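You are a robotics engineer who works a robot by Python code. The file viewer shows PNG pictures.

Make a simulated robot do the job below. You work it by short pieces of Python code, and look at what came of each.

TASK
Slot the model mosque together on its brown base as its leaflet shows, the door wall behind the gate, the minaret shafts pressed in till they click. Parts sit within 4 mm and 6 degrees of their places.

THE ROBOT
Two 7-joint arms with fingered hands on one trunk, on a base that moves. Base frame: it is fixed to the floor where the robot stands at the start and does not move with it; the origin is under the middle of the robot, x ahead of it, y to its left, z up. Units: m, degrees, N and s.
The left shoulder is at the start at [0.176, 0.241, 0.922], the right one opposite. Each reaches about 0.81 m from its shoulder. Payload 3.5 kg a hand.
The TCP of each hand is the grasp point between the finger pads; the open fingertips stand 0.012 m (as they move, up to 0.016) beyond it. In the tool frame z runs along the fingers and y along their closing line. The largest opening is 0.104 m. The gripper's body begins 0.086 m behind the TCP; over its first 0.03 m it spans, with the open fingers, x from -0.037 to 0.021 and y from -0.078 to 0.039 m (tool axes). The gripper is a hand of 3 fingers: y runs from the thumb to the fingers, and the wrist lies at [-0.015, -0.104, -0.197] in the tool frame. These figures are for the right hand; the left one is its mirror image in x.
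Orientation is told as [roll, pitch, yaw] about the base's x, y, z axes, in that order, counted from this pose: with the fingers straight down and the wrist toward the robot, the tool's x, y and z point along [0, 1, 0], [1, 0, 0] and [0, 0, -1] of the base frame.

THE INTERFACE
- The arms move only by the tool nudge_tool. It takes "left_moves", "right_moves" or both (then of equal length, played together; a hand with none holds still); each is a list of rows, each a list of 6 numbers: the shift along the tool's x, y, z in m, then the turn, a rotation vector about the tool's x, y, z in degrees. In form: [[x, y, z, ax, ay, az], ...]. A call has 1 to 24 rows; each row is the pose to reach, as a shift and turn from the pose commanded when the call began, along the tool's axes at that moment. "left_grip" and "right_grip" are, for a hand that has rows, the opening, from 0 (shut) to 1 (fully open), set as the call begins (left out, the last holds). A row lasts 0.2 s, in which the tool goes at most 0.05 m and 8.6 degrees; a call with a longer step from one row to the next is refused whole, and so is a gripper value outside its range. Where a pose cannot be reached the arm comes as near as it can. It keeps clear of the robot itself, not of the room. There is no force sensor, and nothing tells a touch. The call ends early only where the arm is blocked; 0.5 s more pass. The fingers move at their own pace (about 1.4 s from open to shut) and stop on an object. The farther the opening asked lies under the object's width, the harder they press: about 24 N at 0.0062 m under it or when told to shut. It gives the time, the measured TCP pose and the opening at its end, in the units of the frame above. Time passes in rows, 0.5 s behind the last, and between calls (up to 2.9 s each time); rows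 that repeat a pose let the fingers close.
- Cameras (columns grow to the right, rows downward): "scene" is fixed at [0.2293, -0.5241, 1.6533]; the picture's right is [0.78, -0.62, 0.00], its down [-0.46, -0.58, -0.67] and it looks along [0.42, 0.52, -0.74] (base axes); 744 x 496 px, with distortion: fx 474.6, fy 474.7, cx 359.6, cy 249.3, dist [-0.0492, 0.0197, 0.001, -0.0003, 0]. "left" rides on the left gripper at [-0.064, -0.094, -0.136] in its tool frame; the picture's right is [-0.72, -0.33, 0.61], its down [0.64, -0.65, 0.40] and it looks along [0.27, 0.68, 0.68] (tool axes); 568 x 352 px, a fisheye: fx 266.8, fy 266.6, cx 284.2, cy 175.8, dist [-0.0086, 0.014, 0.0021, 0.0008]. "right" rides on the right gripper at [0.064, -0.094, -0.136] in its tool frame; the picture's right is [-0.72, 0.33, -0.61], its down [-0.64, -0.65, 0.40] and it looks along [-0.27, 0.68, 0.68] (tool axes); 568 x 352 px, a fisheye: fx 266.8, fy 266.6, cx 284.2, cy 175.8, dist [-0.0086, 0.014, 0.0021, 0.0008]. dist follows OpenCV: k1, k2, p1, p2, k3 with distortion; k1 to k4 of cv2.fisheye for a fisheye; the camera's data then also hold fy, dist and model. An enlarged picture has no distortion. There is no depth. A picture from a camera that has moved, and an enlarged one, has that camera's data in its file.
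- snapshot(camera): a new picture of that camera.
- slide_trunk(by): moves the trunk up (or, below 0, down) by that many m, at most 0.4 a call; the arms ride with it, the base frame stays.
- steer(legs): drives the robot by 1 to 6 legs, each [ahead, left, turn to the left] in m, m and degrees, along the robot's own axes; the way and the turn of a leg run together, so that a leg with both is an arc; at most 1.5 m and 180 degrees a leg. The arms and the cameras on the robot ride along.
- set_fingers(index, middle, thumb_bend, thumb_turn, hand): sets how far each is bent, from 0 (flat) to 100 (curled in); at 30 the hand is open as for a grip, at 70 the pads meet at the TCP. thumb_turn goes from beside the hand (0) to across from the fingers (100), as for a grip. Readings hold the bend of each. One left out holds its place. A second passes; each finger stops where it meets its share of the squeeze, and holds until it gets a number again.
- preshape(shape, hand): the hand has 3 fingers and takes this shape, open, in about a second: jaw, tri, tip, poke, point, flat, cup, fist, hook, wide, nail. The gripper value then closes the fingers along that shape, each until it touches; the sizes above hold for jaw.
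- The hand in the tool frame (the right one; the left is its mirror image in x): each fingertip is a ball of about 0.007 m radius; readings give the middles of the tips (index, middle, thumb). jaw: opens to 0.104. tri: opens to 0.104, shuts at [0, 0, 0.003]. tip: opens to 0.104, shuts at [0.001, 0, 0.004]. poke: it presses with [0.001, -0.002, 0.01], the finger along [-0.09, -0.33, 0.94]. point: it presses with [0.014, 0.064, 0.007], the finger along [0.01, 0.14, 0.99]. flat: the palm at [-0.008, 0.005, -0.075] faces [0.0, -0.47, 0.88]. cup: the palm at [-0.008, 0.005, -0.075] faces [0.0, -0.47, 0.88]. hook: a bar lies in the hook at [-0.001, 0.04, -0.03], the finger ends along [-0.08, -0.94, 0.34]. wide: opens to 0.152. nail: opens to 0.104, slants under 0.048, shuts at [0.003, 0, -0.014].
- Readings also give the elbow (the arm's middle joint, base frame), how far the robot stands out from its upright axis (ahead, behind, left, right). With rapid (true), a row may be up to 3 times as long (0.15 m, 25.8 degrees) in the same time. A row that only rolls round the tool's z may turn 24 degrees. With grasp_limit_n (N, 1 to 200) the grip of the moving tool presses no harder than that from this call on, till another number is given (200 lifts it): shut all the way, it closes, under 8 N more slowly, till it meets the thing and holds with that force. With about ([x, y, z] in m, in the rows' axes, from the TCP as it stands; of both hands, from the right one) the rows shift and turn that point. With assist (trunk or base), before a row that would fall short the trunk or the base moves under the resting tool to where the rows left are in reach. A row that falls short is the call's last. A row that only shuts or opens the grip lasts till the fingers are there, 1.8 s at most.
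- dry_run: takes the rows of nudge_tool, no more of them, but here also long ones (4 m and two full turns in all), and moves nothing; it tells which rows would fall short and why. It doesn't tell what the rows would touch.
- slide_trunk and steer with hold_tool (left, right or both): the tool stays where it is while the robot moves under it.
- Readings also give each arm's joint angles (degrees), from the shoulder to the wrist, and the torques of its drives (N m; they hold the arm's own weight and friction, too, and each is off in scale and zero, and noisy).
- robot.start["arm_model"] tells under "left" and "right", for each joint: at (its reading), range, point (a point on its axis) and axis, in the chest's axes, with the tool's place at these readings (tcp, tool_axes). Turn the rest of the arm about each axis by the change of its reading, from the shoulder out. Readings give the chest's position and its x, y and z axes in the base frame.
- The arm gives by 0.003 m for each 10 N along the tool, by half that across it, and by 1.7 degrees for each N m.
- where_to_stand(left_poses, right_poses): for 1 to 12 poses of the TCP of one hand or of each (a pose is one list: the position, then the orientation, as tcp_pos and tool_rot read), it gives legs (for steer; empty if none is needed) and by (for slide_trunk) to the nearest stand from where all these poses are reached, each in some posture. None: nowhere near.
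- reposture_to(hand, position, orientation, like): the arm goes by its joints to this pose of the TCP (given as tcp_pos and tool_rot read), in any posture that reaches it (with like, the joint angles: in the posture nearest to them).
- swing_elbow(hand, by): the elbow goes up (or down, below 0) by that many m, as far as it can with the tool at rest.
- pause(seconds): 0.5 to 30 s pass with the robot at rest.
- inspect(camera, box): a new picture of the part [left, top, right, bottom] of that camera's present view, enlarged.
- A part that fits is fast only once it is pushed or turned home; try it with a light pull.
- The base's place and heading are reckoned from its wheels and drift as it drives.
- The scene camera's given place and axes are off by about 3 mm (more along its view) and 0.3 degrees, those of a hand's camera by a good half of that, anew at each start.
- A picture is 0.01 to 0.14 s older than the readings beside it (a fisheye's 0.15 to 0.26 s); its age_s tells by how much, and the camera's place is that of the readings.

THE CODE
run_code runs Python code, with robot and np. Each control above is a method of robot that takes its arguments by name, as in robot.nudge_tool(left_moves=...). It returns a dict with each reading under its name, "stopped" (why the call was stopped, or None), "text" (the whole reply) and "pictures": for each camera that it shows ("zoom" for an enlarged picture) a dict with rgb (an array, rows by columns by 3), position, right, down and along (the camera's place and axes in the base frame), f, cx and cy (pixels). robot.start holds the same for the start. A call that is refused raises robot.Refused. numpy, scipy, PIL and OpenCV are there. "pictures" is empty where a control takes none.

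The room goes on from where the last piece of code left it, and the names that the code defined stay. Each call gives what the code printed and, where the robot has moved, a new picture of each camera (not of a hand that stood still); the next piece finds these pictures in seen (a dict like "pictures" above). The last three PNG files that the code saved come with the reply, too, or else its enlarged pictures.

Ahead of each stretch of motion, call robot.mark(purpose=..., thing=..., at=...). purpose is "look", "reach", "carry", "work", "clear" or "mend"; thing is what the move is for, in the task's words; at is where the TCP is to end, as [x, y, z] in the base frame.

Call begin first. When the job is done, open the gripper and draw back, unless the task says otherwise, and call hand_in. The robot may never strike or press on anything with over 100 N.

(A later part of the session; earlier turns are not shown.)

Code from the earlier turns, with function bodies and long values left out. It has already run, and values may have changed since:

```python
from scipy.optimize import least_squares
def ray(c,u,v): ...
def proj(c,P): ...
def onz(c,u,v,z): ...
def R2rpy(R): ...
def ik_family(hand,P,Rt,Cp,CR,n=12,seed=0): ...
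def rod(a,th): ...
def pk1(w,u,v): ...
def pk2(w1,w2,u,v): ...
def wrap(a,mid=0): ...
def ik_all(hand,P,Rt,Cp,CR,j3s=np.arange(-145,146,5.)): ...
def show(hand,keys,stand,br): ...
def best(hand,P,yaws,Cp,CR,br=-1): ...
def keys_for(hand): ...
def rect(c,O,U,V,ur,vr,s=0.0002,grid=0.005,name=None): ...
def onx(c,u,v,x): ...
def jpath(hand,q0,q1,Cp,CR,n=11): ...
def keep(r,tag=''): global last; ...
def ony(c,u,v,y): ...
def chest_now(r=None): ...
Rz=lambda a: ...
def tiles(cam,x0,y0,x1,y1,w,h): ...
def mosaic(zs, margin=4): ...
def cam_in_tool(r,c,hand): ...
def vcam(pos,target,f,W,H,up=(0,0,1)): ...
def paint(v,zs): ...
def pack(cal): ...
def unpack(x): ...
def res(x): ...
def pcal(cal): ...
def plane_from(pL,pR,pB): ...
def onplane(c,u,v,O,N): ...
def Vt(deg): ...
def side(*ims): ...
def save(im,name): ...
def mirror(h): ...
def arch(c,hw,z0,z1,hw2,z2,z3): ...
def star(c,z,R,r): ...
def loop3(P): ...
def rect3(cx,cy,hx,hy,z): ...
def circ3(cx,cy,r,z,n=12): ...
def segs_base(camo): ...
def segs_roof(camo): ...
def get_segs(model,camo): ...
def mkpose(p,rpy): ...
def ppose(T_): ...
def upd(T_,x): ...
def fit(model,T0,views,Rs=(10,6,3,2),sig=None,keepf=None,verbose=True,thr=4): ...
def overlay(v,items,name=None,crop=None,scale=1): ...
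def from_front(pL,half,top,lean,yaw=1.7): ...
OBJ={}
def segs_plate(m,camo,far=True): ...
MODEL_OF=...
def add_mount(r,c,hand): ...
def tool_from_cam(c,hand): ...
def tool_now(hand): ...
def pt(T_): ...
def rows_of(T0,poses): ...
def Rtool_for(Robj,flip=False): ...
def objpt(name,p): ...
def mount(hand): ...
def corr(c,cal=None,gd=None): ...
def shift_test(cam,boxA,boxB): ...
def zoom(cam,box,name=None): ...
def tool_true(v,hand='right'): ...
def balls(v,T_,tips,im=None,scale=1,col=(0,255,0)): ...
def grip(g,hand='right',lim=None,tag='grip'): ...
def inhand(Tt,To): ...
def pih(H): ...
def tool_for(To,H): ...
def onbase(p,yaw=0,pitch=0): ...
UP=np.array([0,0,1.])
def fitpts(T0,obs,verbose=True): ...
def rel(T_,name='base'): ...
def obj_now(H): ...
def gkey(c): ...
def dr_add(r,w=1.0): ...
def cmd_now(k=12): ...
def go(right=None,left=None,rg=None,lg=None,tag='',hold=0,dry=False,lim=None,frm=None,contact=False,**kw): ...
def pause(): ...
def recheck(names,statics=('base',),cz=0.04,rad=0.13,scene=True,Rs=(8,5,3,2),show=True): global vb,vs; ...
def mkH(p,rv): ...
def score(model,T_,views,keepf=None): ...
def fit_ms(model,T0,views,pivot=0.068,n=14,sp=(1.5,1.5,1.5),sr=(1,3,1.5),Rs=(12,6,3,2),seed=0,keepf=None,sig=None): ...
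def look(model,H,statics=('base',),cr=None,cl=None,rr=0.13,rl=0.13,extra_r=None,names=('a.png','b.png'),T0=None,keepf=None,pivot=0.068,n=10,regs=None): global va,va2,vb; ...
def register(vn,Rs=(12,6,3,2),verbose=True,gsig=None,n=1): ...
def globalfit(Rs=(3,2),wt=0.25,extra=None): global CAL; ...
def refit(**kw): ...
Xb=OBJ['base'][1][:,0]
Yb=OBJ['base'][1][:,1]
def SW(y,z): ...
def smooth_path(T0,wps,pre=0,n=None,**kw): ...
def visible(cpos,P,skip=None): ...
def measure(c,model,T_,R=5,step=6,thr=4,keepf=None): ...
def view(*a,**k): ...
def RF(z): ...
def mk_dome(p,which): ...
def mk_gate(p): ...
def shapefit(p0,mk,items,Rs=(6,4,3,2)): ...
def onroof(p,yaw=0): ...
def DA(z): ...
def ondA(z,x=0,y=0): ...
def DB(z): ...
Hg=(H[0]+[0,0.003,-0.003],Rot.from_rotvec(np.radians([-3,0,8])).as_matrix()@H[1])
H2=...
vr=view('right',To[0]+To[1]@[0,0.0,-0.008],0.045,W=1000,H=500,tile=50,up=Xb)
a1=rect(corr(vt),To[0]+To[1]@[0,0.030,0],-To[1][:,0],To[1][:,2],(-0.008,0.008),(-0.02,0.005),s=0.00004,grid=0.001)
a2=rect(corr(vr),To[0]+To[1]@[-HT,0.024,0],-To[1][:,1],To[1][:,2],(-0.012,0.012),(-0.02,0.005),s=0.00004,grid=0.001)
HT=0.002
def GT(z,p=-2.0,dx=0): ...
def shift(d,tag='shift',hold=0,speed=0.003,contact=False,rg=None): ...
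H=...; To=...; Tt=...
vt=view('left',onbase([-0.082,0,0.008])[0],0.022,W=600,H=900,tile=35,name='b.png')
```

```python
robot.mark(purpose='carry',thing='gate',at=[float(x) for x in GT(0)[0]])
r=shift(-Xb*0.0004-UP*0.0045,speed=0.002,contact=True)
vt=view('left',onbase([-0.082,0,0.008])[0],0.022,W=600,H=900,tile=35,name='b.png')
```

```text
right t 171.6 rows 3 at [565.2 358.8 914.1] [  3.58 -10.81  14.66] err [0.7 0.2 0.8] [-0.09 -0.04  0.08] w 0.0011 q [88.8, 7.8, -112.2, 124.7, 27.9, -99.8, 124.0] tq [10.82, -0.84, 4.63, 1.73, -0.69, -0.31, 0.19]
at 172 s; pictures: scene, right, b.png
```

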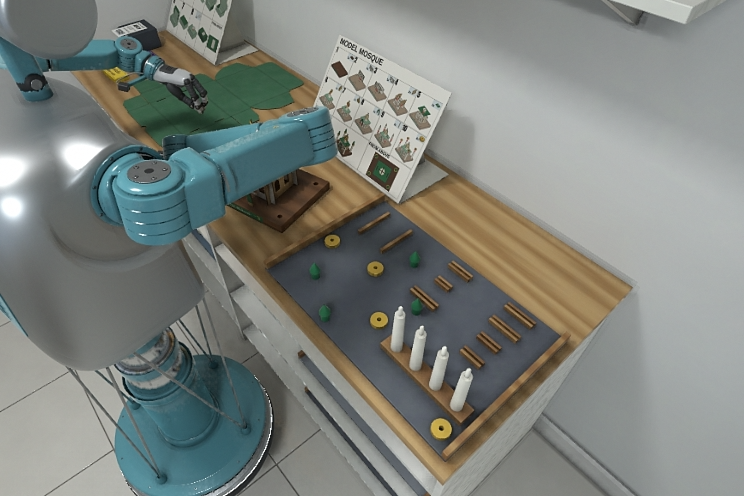

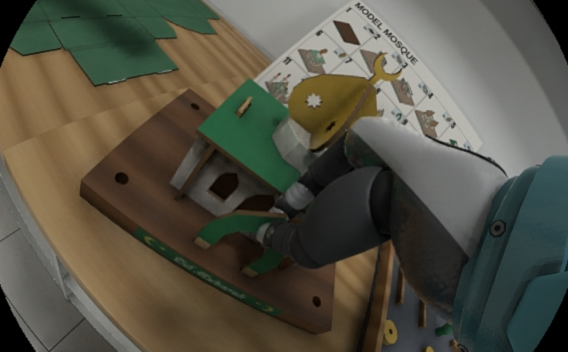

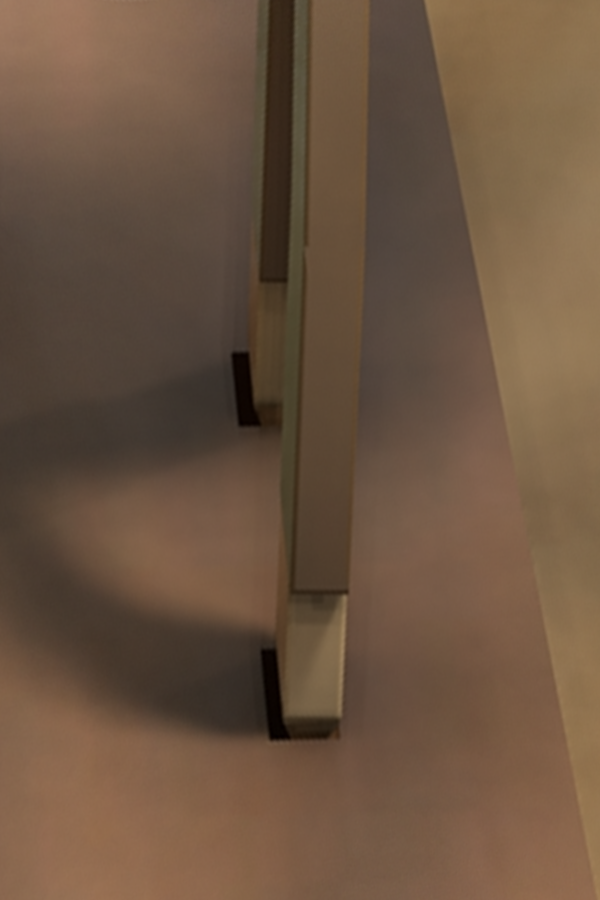

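```python
r=shift(Xb*0.0003-UP*0.0102,speed=0.003,contact=True)
vt=view('left',onbase([-0.075,0,0.045])[0],0.05,W=700,H=1000,name='b.png')
```

```text
right t 172.7 rows 4 at [564.4 359.  902.8] [  3.63 -10.72  14.58] err [-1.   0.1 -1.1] [ 0.03  0.1  -0.07] w 0.0011 q [87.5, 7.6, -113.4, 123.6, 26.3, -99.0, 124.2] tq [11.26, -0.69, 4.68, 1.81, -0.55, -0.2, 0.15]
at 173 s; pictures: scene, right, b.png
```

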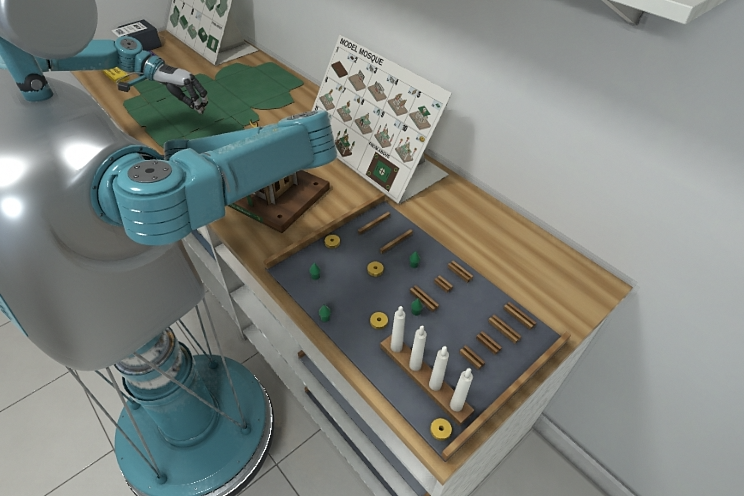

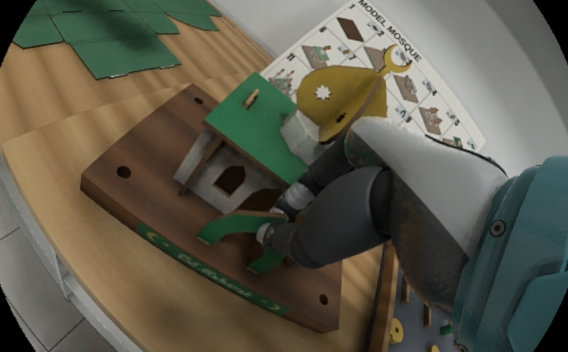

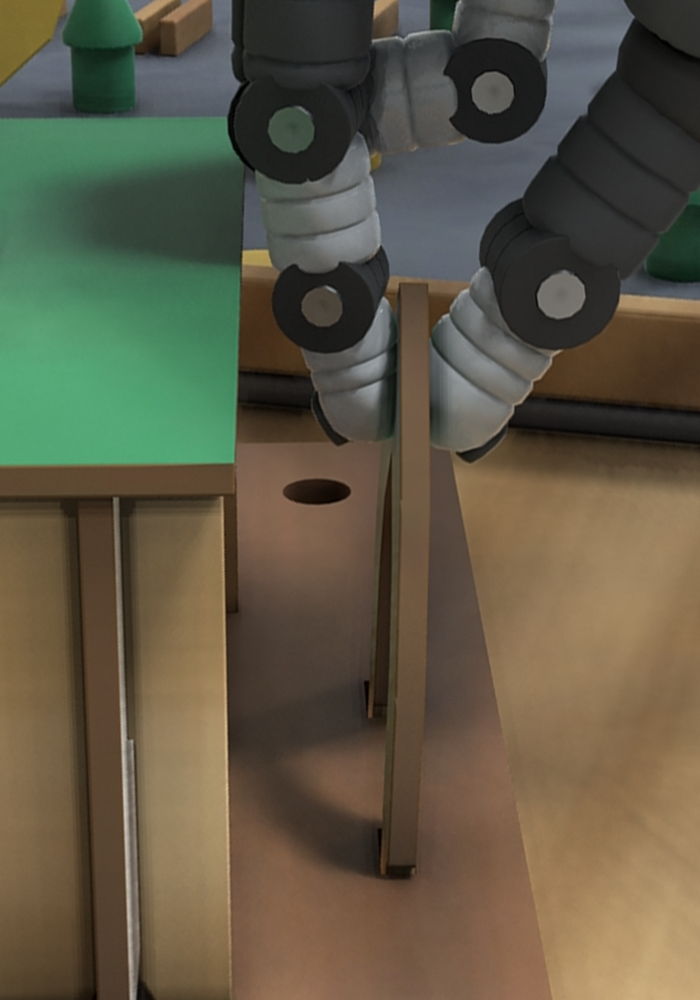

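```python
import inspect as _ins
r=pause()
Tg=onbase([-0.082,0,0],0) 
print(ppose(rel(obj_now(Hg))))
Tt,To,Hg2=look('gate',Hg,statics=('base','doorP','roofP'),pivot=0.06,cl=onbase([-0.08,0,0.03])[0],rl=0.07)
```

```text
(array([-79.87,   1.64,  -2.65]), array([ 2.82, -6.12, -2.03]))
reg ('right', 173.2) [ 0.23 -0.56  0.13] [ 0.019 -0.147  0.036] 563
reg ('left', 173.2) [ 0.05 -0.4  -0.71] [-0.043  0.016  0.017] 484
scores [178, 178, 178, 178, 76, 76] [565.43 360.89 844.73] [-0.02 -2.23 18.02]
   own rel [-82.63   0.56   0.59] [-0.01 -2.23 -0.02]
gate [565.7  360.83 844.43] [-0.03 -2.18 17.95] [(187, 180, 0.19), (353, 246, 0.25)]
   both rel [-82.39   0.43   0.29] [-0.02 -2.19 -0.09]
   in hand [-1.61 -9.76 58.02] [ 8.78 -3.25 -3.02]
at 173 s; pictures: scene, a.png, b.png
```

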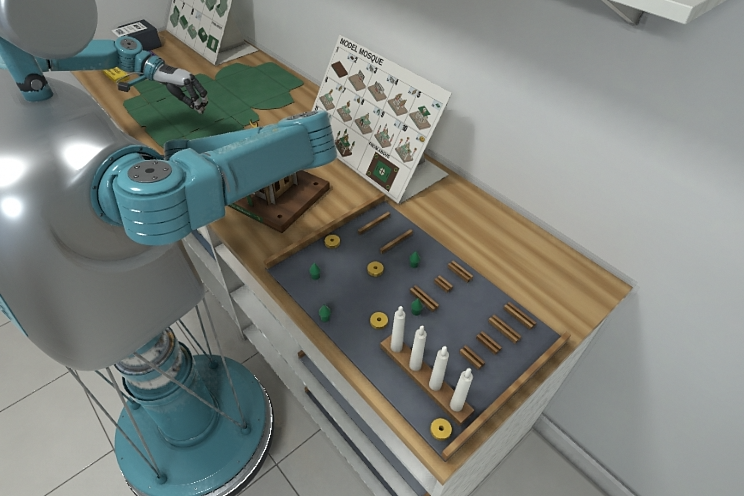

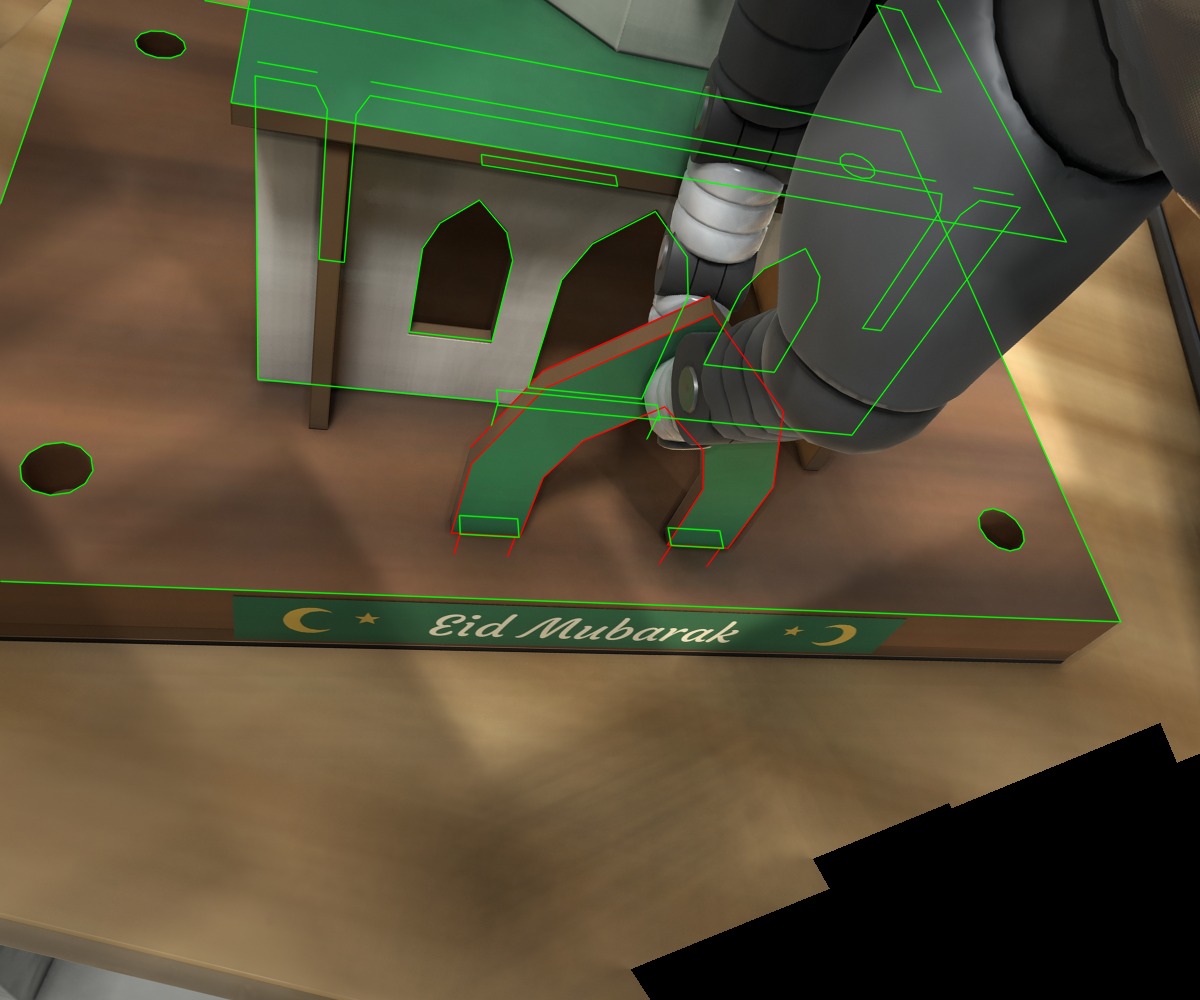

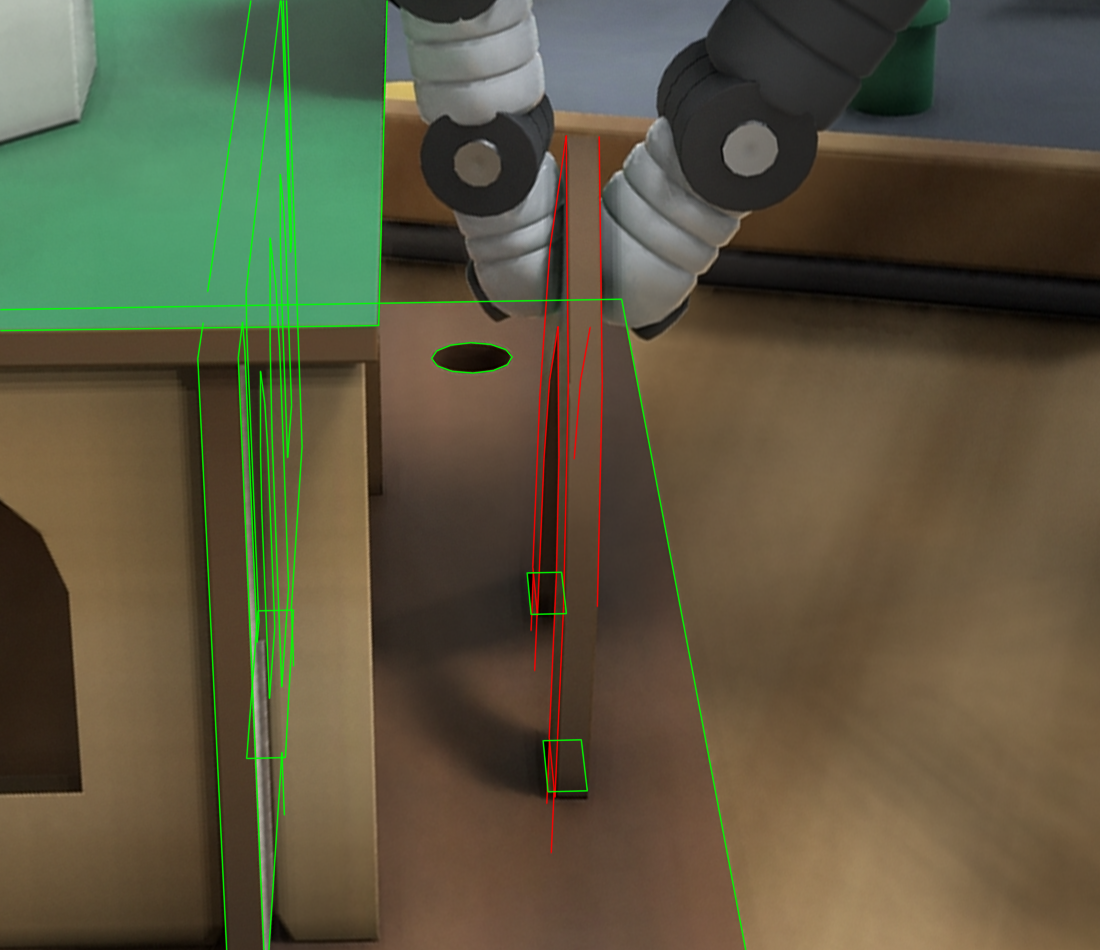

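```python
OBJ['gateP']=To;MODEL_OF['gateP']='gate'
v1=view('scene',np.array([0.59,-0.275,0.90]),0.15,W=1200,H=1100,name='a.png')
v2=view('scene',np.array([0.90,0.26,0.95]),0.20,W=1300,H=1100,name='b.png')
v3=view('left',np.array([0.90,0.26,0.95]),0.20,W=1300,H=1100,name='c.png')
```

```text
at 173 s; pictures: a.png, b.png, c.png
```

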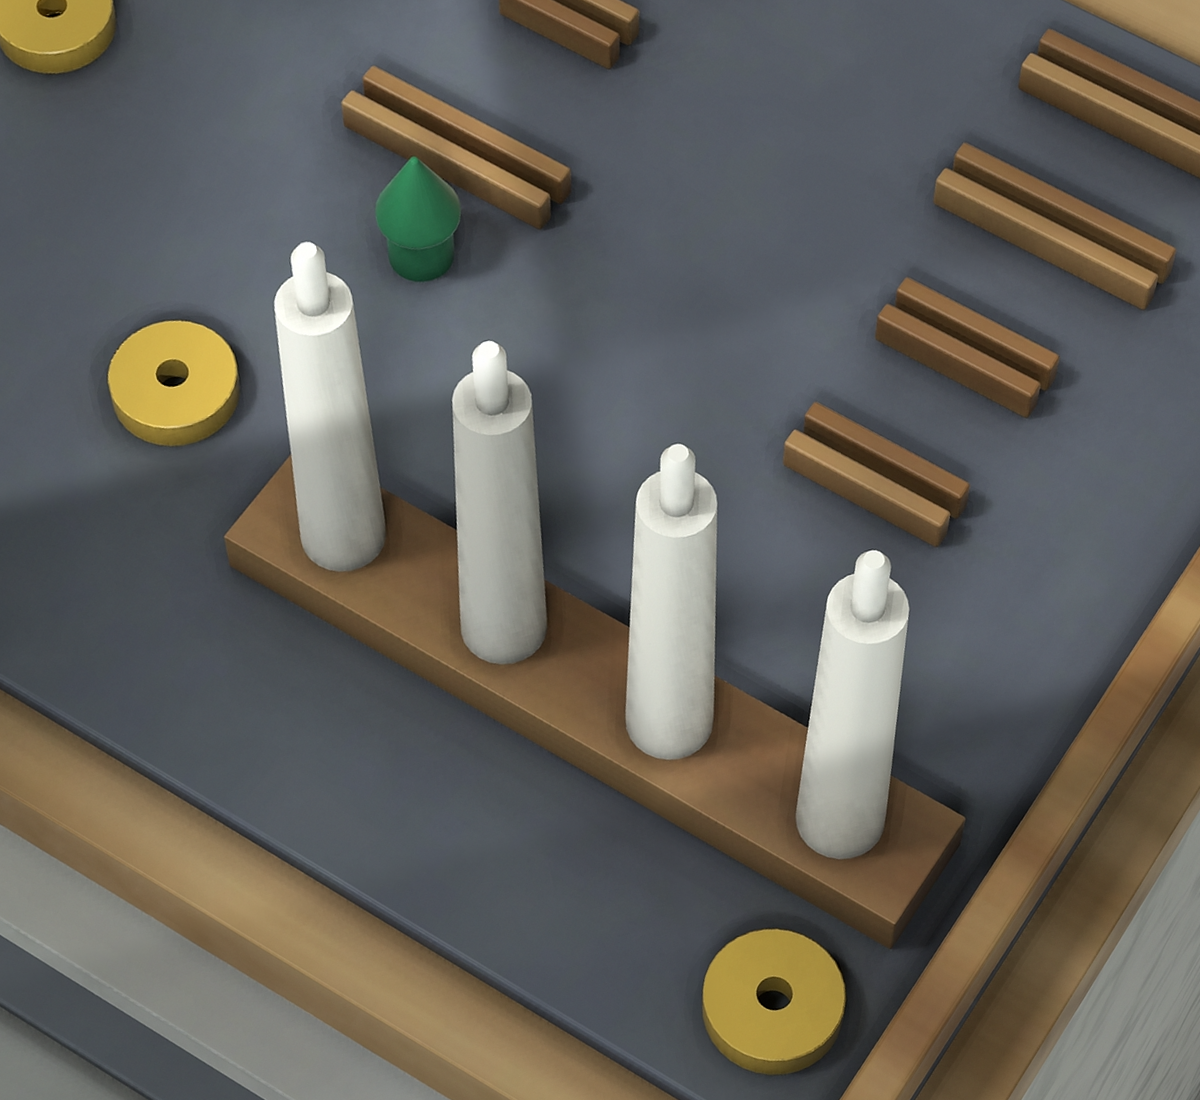

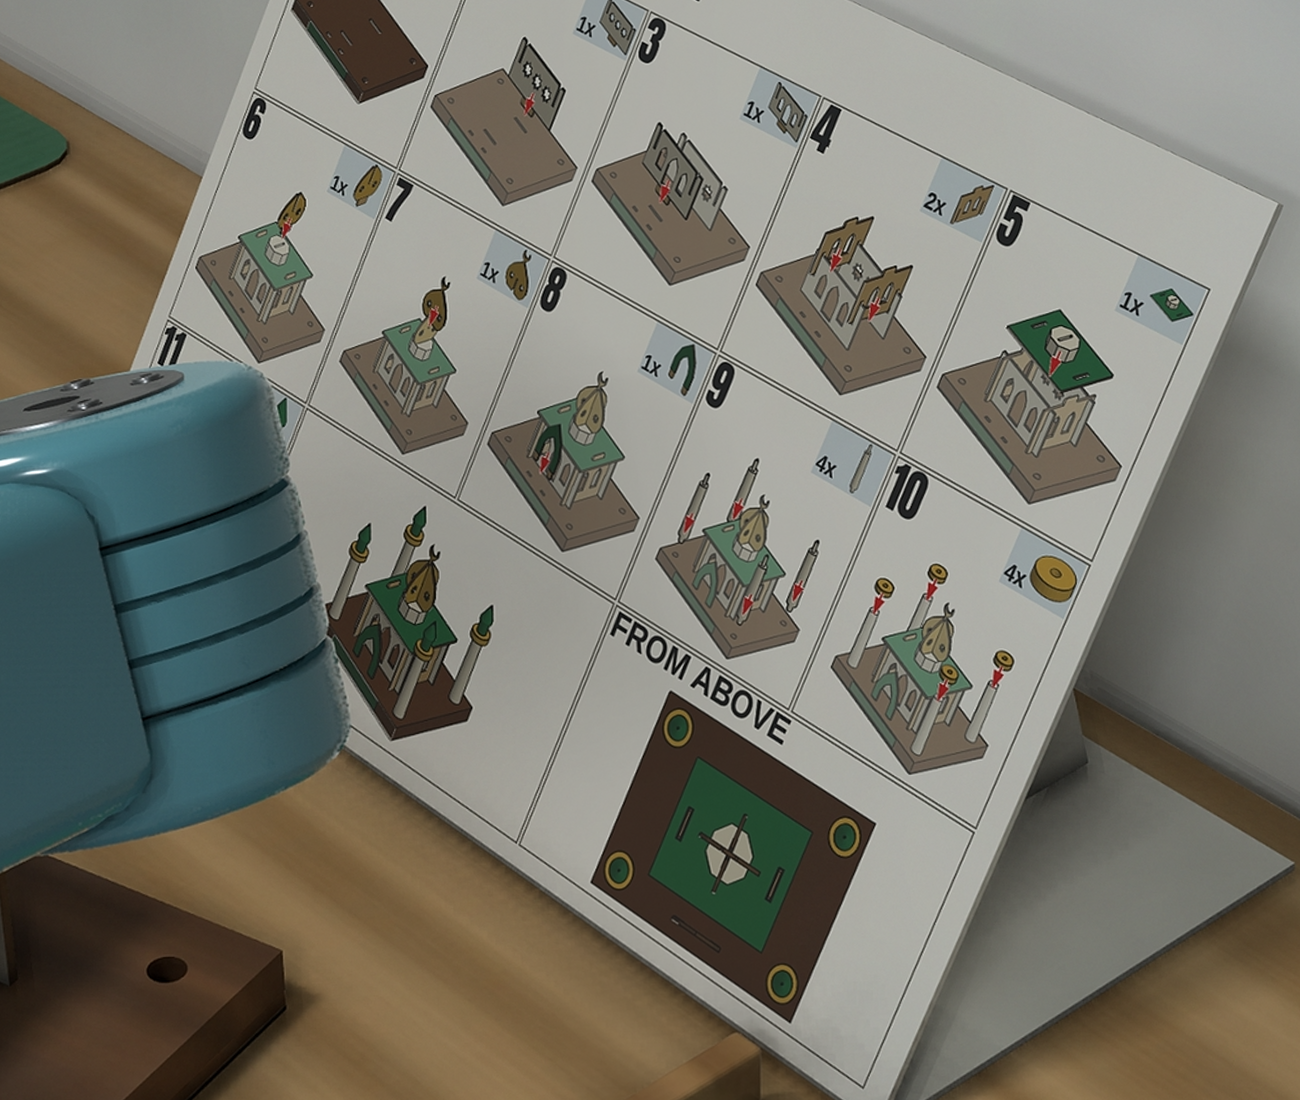

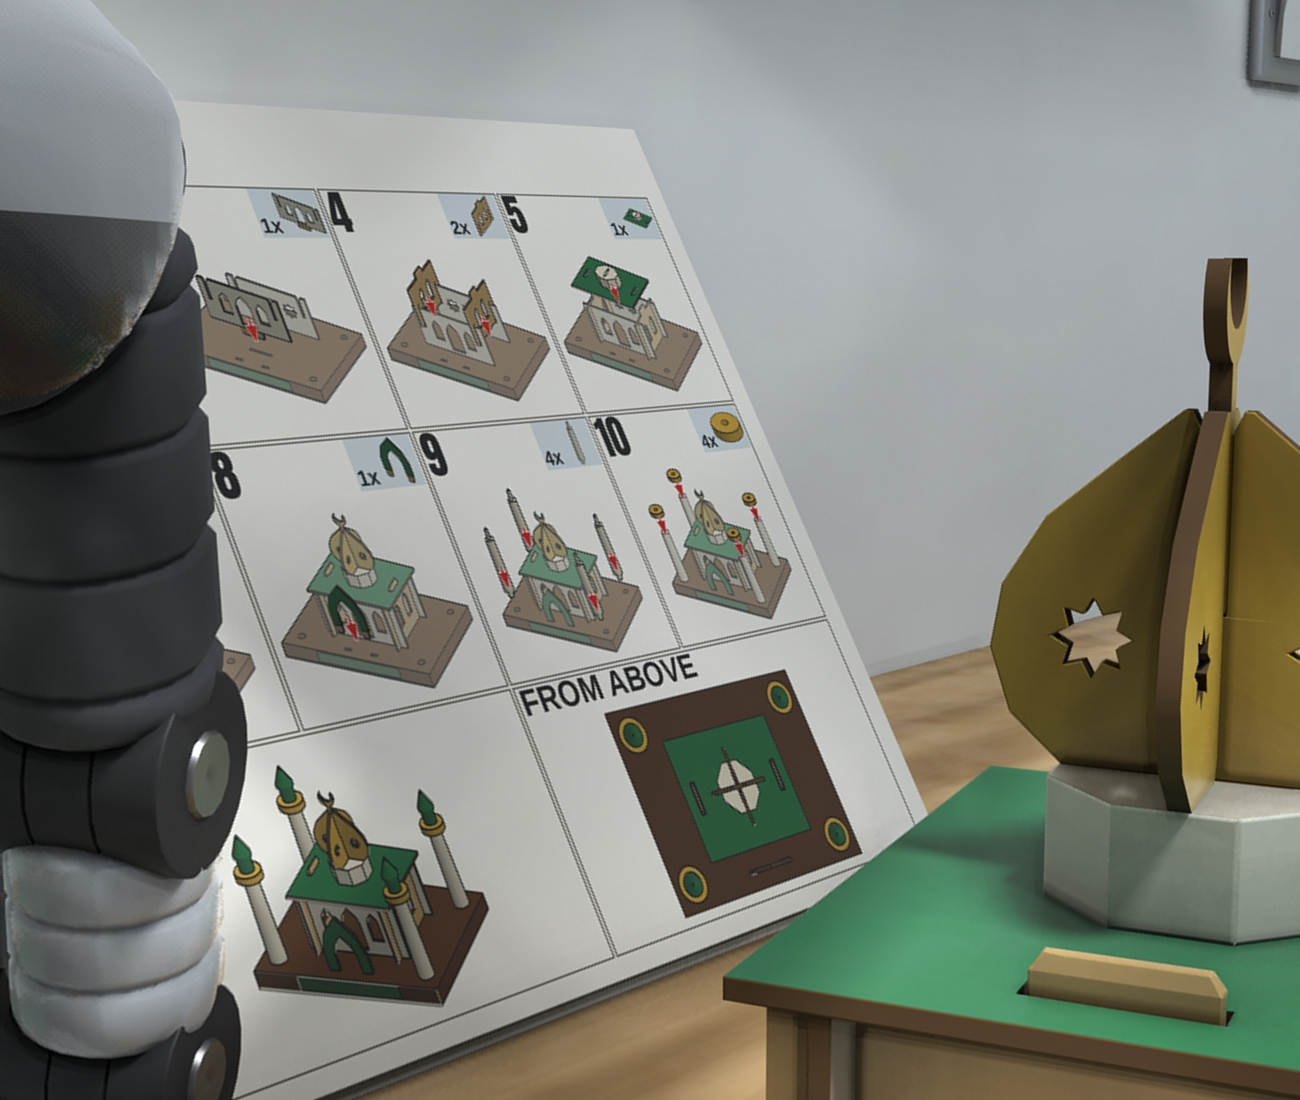

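```python
v4=view('left',np.array([0.59,-0.20,0.90]),0.12,W=1000,H=1000,name='a.png')
v5=view('right',np.array([0.59,-0.20,0.90]),0.20,W=1000,H=1000,name='b.png') if False else None
```

```text
at 173 s; pictures: a.png
```

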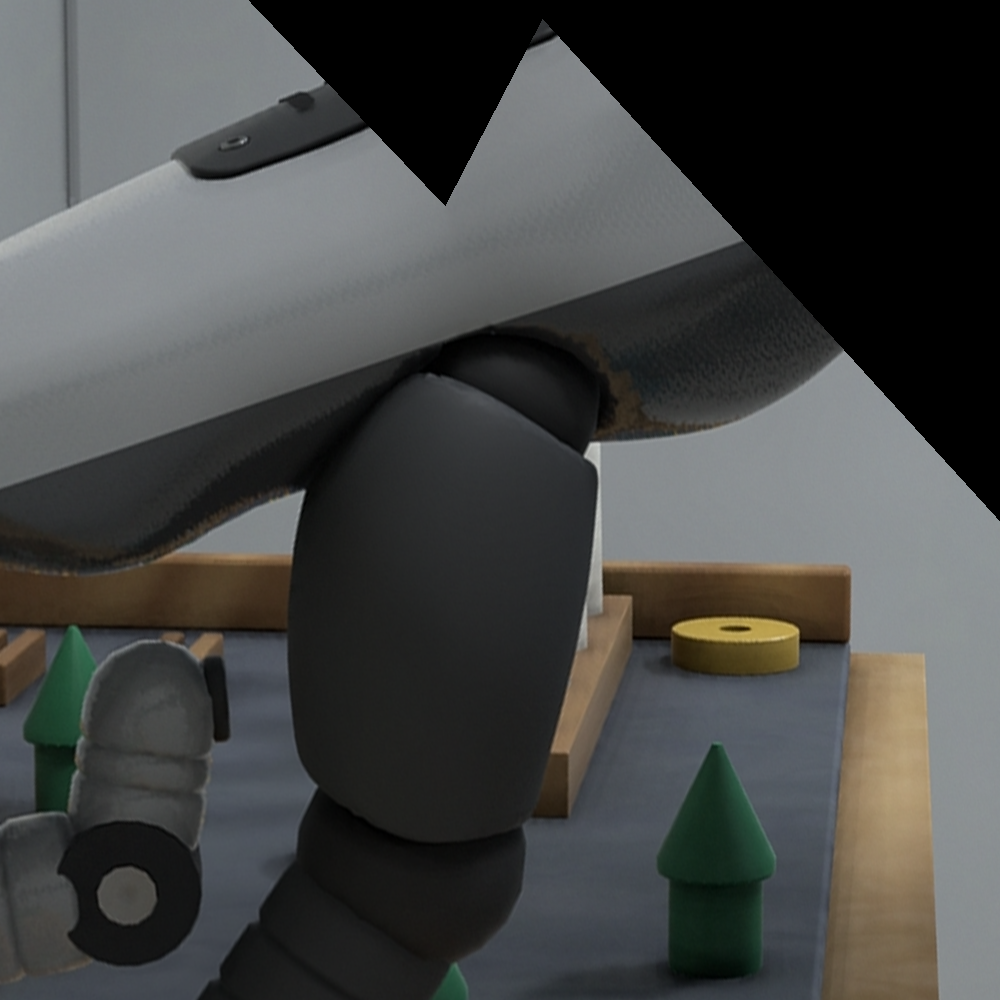

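```python
def lathe(prof,hole=None,circles=None,sil=None,nc=20,zmin=-1e9):
    """prof: [(r,z)] mm bottom->top, outer outline"""
    pr=np.array(prof,float)/1000
    zs=pr[:,1]+np.arange(len(pr))*1e-9
    def hidden(P,camo):
        d=camo-P;d/=np.linalg.norm(d,axis=1)[:,None];t=np.r_[np.arange(0.0008,0.03,0.0008),np.arange(0.03,0.2,0.003)]
        Q=P[:,None]+t[None,:,None]*d[:,None];rr=np.interp(Q[...,2],zs,pr[:,0],left=-1,right=-1)
        return (np.hypot(Q[...,0],Q[...,1])<rr-0.00015).any(1)
    def f(camo):
        S=[];az=np.arctan2(camo[1],camo[0]);D=np.hypot(camo[0],camo[1])
        for i in range(len(pr)-1):
            (r0,z0),(r1,z1)=pr[i],pr[i+1]
            if z1-z0<0.002 or (sil is not None and i not in sil): continue
            k=(r1-r0)/(z1-z0);cs=(r0+k*(camo[2]-z0))/D
            if abs(cs)>=1: continue
            m=max(1,int((z1-z0)/0.008))
            for sg in(1,-1):
                a=az+sg*np.arccos(cs);u=np.array([np.cos(a),np.sin(a)]);A=np.r_[r0*u,z0];B=np.r_[r1*u,z1]
                S+=[(A+(B-A)*j/m,A+(B-A)*(j+1)/m) for j in range(m)]
        for i in (circles if circles is not None else range(len(pr))):
            r0,z0=pr[i]
            if r0<0.001: continue
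            n=nc if r0>0.007 else 12;rr=r0*(1+0.33*(np.pi/n)**2);a=az+np.arange(n+1)*2*np.pi/n;Q=np.c_[rr*np.cos(a),rr*np.sin(a),np.full(n+1,z0)]
            S+=list(zip(Q[:-1],Q[1:]))
        S=np.array(S);M=S.mean(1);rm=np.maximum(np.hypot(S[:,0,0],S[:,0,1]),1e-6)/2+np.hypot(S[:,1,0],S[:,1,1])/2
        M[:,:2]*=(rm/np.maximum(np.hypot(M[:,0],M[:,1]),1e-6))[:,None]
        S=S[~hidden(M,camo)&(M[:,2]>=zmin/1000-1e-6)]
        if hole is not None and camo[2]>pr[-1,1]:
            n=12;rr=hole/1000*(1+0.33*(np.pi/n)**2);a=az+np.arange(n+1)*2*np.pi/n;Q=np.c_[rr*np.cos(a),rr*np.sin(a),np.full(n+1,pr[-1,1])]
            S=np.concatenate([S,np.array(list(zip(Q[:-1],Q[1:])))])
        return S
    return f
def mk_shaft(p,peg=False):
    rb,rt,h,rp,hp,ch=p[:6]
    pf=[(rb,0),(rt,h),(rp,h),(rp,h+hp-3),(rp-ch,h+hp)]
    if peg: return lathe([(4.5,-12),(6,-9),(6,0)]+pf,circles=[0,3,4,7])
    return lathe(pf,circles=[0,1,4])
cS=corr(v1);I3=np.eye(3)
# holder height from its near corner
b=onz(cS,893,944,0.8283);print('holder corner',b)
for z in (0.84,0.842,0.844,0.846): print(z,onz(cS,895,926,z),onz(cS,225,538,z),onz(cS,964,818,z))
print(onz(cS,228,565,0.8283))
for (u0,w0),(u1,w1) in [((343,537),(308,247)),((503,626),(489,346)),((670,722),(678,452)),((842,820),(873,558))]:
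    pb=onz(cS,u0,w0,0.843);o,d=ray(cS,u1,w1);t=np.dot((pb-o)[:2],d[:2])/np.dot(d[:2],d[:2]);print(pb,o+t*d)
```

```text
holder corner [ 0.5763 -0.3777  0.8283]
0.84 [ 0.5759 -0.3776  0.84  ] [ 0.5707 -0.1674  0.84  ] [ 0.6118 -0.3762  0.84  ]
0.842 [ 0.5751 -0.3779  0.842 ] [ 0.5698 -0.1683  0.842 ] [ 0.6108 -0.3765  0.842 ]
0.844 [ 0.5742 -0.3783  0.844 ] [ 0.569  -0.1692  0.844 ] [ 0.6099 -0.3769  0.844 ]
0.846 [ 0.5734 -0.3787  0.846 ] [ 0.5682 -0.1701  0.846 ] [ 0.609  -0.3772  0.846 ]
[ 0.5692 -0.1682  0.8283]
[ 0.5876 -0.1948  0.843 ] [ 0.588  -0.1952  0.9773]
[ 0.5896 -0.2462  0.843 ] [ 0.5897 -0.2464  0.9764]
[ 0.5908 -0.2988  0.843 ] [ 0.5906 -0.2986  0.9759]
[ 0.5922 -0.3511  0.843 ] [ 0.5918 -0.3504  0.9763]
at 173 s; pictures: none, as the robot has not moved
```

```python
def shape_fit(mk,p0,Ts0,views,psig,Rs=(8,4,2,2),zfix=True,keepf=None,upright=True):
    cs=[corr(v) if 'cam' in v else v for v in views];p=np.array(p0,float);X=np.array([t[0] for t in Ts0]);npar=len(p)
    for R in Rs:
        m=mk(p);data=[]
        for j,x in enumerate(X):
            for c in cs:
                S0=m(c['position']-x)
                P,q,N=measure(c,m,(x,I3),R,step=5,keepf=keepf)
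                if not len(P): continue
                # attach each sample to its segment
                A=S0[:,0];B=S0[:,1];d=B-A;t=np.clip(((P[:,None]-A)*d).sum(2)/(d*d).sum(1),0,1);k=np.linalg.norm(A+t[...,None]*d-P[:,None],axis=2).argmin(1);t=t[np.arange(len(P)),k]
                J=[]
                for i in range(npar):
                    pp=p.copy();pp[i]+=0.002;S1=mk(pp)(c['position']-x)
                    if S1.shape!=S0.shape: pp[i]-=0.004;S1=mk(pp)(c['position']-x);sg=-1
                    else: sg=1
                    J.append(sg*((S1[k,0]+(S1[k,1]-S1[k,0])*t[:,None])-(A[k]+d[k]*t[:,None]))/0.002 if S1.shape==S0.shape else np.zeros_like(P))
                data.append((j,c,P,q,N,np.array(J)))
        def f(u):
            dp=u[:npar];dX=u[npar:].reshape(-1,3)/1000
            return np.concatenate([np.sum((proj(c,X[j]+dX[j]+P+np.tensordot(dp,J,1))-q)*N,1) for j,c,P,q,N,J in data]+[(p+dp-p0)/np.array(psig),(X[:,2]+dX[:,2]-np.array([t[0][2] for t in Ts0]))*(1e6 if zfix else 100)])
        s=least_squares(f,np.zeros(npar+3*len(X)),loss='cauchy',f_scale=max(0.6,R/4));p=p+s.x[:npar];X=X+s.x[npar:].reshape(-1,3)/1000
    print('p',np.round(p,2),'n',len(s.fun),'med',np.round(np.median(abs(s.fun)),2));print(np.round(X*1000,1))
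    return p,[(x,I3) for x in X]
Ts0=[(np.r_[onz(cS,u,w,0.8403)[:2],0.8403],I3) for u,w in [(343,537),(503,626),(670,722),(842,820)]]
pS,TS=shape_fit(mk_shaft,[11.5,9.5,118,4,20,1.5],Ts0,[v1],[3,3,10,2,5,1],Rs=(12,8,4,2,2))
overlay(v1,[(mk_shaft(pS),t) for t in TS],'a.png');
```

```text
p [ 11.6    9.34 118.03   3.99  21.29   1.48] n 329 med 0.19
[[ 589.6 -193.   840.3]
 [ 591.  -245.3  840.3]
 [ 592.4 -297.4  840.3]
 [ 593.6 -349.7  840.3]]
at 173 s; pictures: a.png
```

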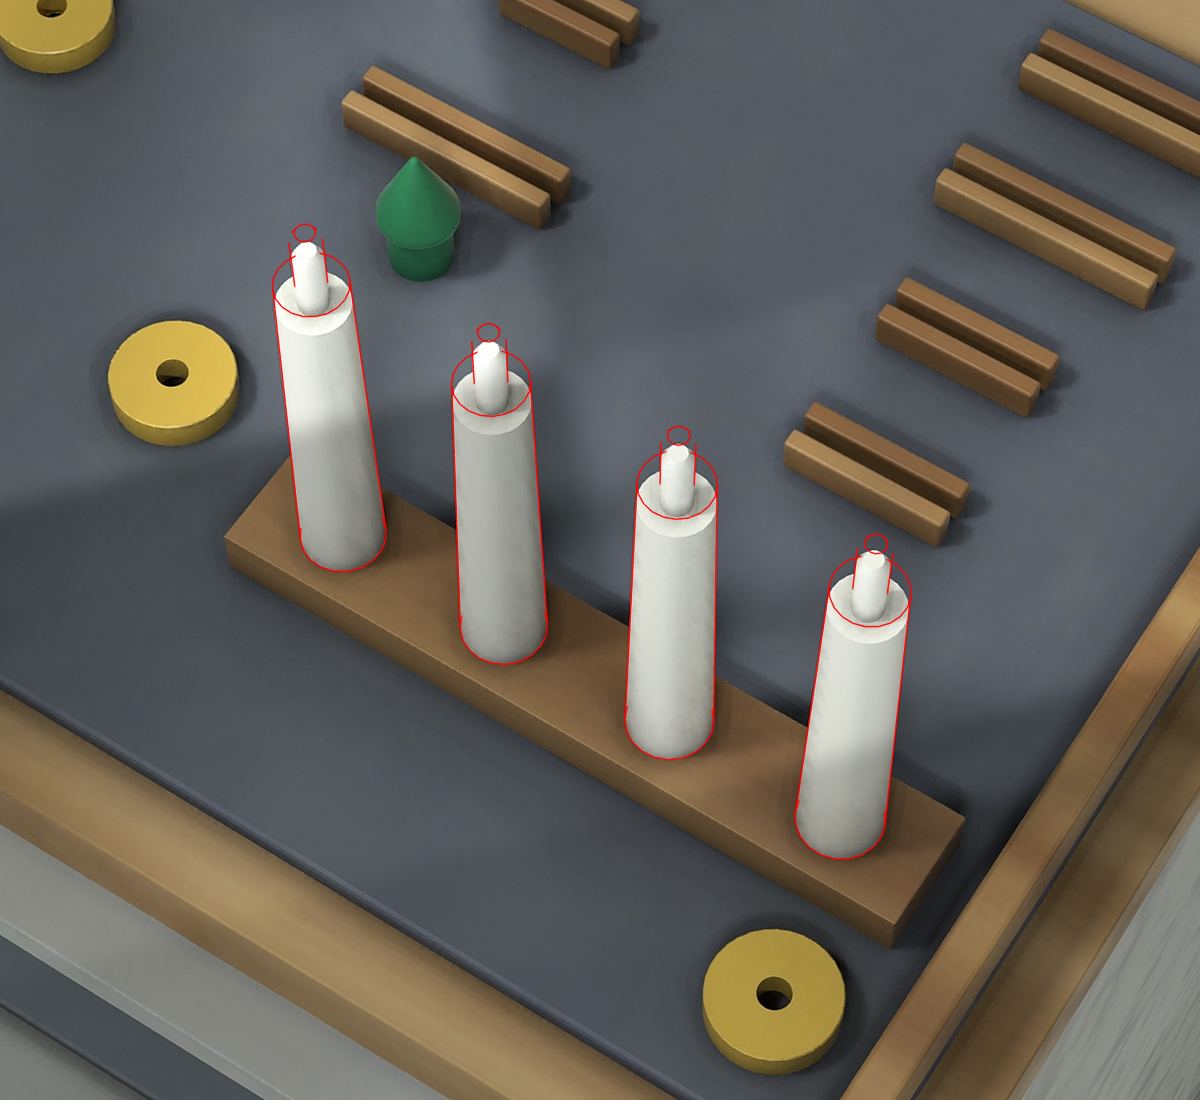

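```python
pS,TS=shape_fit(mk_shaft,[11.5,9.5,111,4,21,1.5],TS,[v1],[3,3,10,2,5,1],Rs=(8,4,2,2))
overlay(v1,[(mk_shaft(pS),t) for t in TS],'a.png');
def mk_ring(p): return lathe([(p[0],0),(p[0],p[1])],hole=p[2])
def mk_cap(p):
    rc,hc,rr,hr,ht,rt=p
    return lathe([(rc,0),(rc,hc),(rr,hc),(rr,hc+hr),(rt,ht)],circles=[0,2])
v6=view('scene',np.array([0.66,-0.02,0.84]),0.19,W=1500,H=1200)
c6=corr(v6)
RG0=[(0.665,0.117),(0.689,-0.012),(0.606,-0.123),(0.545,-0.364)]
CP0=[(0.768,-0.055),(0.683,-0.152),(0.575,0.057),(0.528,-0.044)]
pR,TRg=shape_fit(mk_ring,[18,9,4.5],[(np.r_[x-.001,y,0.8283],I3) for x,y in RG0],[v6,v1],[2,3,1],Rs=(14,8,4,2,2))
pC,TC=shape_fit(mk_cap,[8.5,18,11,3,46,0.6],[(np.r_[x-.001,y,0.8283],I3) for x,y in CP0],[v6,v4],[2,3,2,1,4,.3],Rs=(14,8,4,2,2))
overlay(v6,[(mk_ring(pR),t) for t in TRg]+[(mk_cap(pC),t) for t in TC],'b.png');
overlay(v4,[(mk_ring(pR),t) for t in TRg]+[(mk_cap(pC),t) for t in TC]+[(mk_shaft(pS),t) for t in TS],'c.png');
```

```text
p [ 11.57   9.54 110.22   3.92  22.09   1.48] n 390 med 0.16
[[ 589.6 -193.   840.3]
 [ 590.9 -245.3  840.3]
 [ 592.3 -297.5  840.3]
 [ 593.6 -349.7  840.3]]
p [17.94  9.2   4.54] n 472 med 0.2
[[ 663.9  117.9  828.3]
 [ 688.8  -11.2  828.3]
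 [ 605.7 -121.6  828.3]
 [ 543.9 -361.8  828.3]]
p [ 9.36 20.49 12.17  1.53 46.75  0.61] n 318 med 0.41
[[ 768.   -54.1  828.3]
 [ 682.8 -151.1  828.3]
 [ 573.3   58.2  828.3]
 [ 525.6  -44.4  828.3]]
at 173 s; pictures: a.png, b.png, c.png
```

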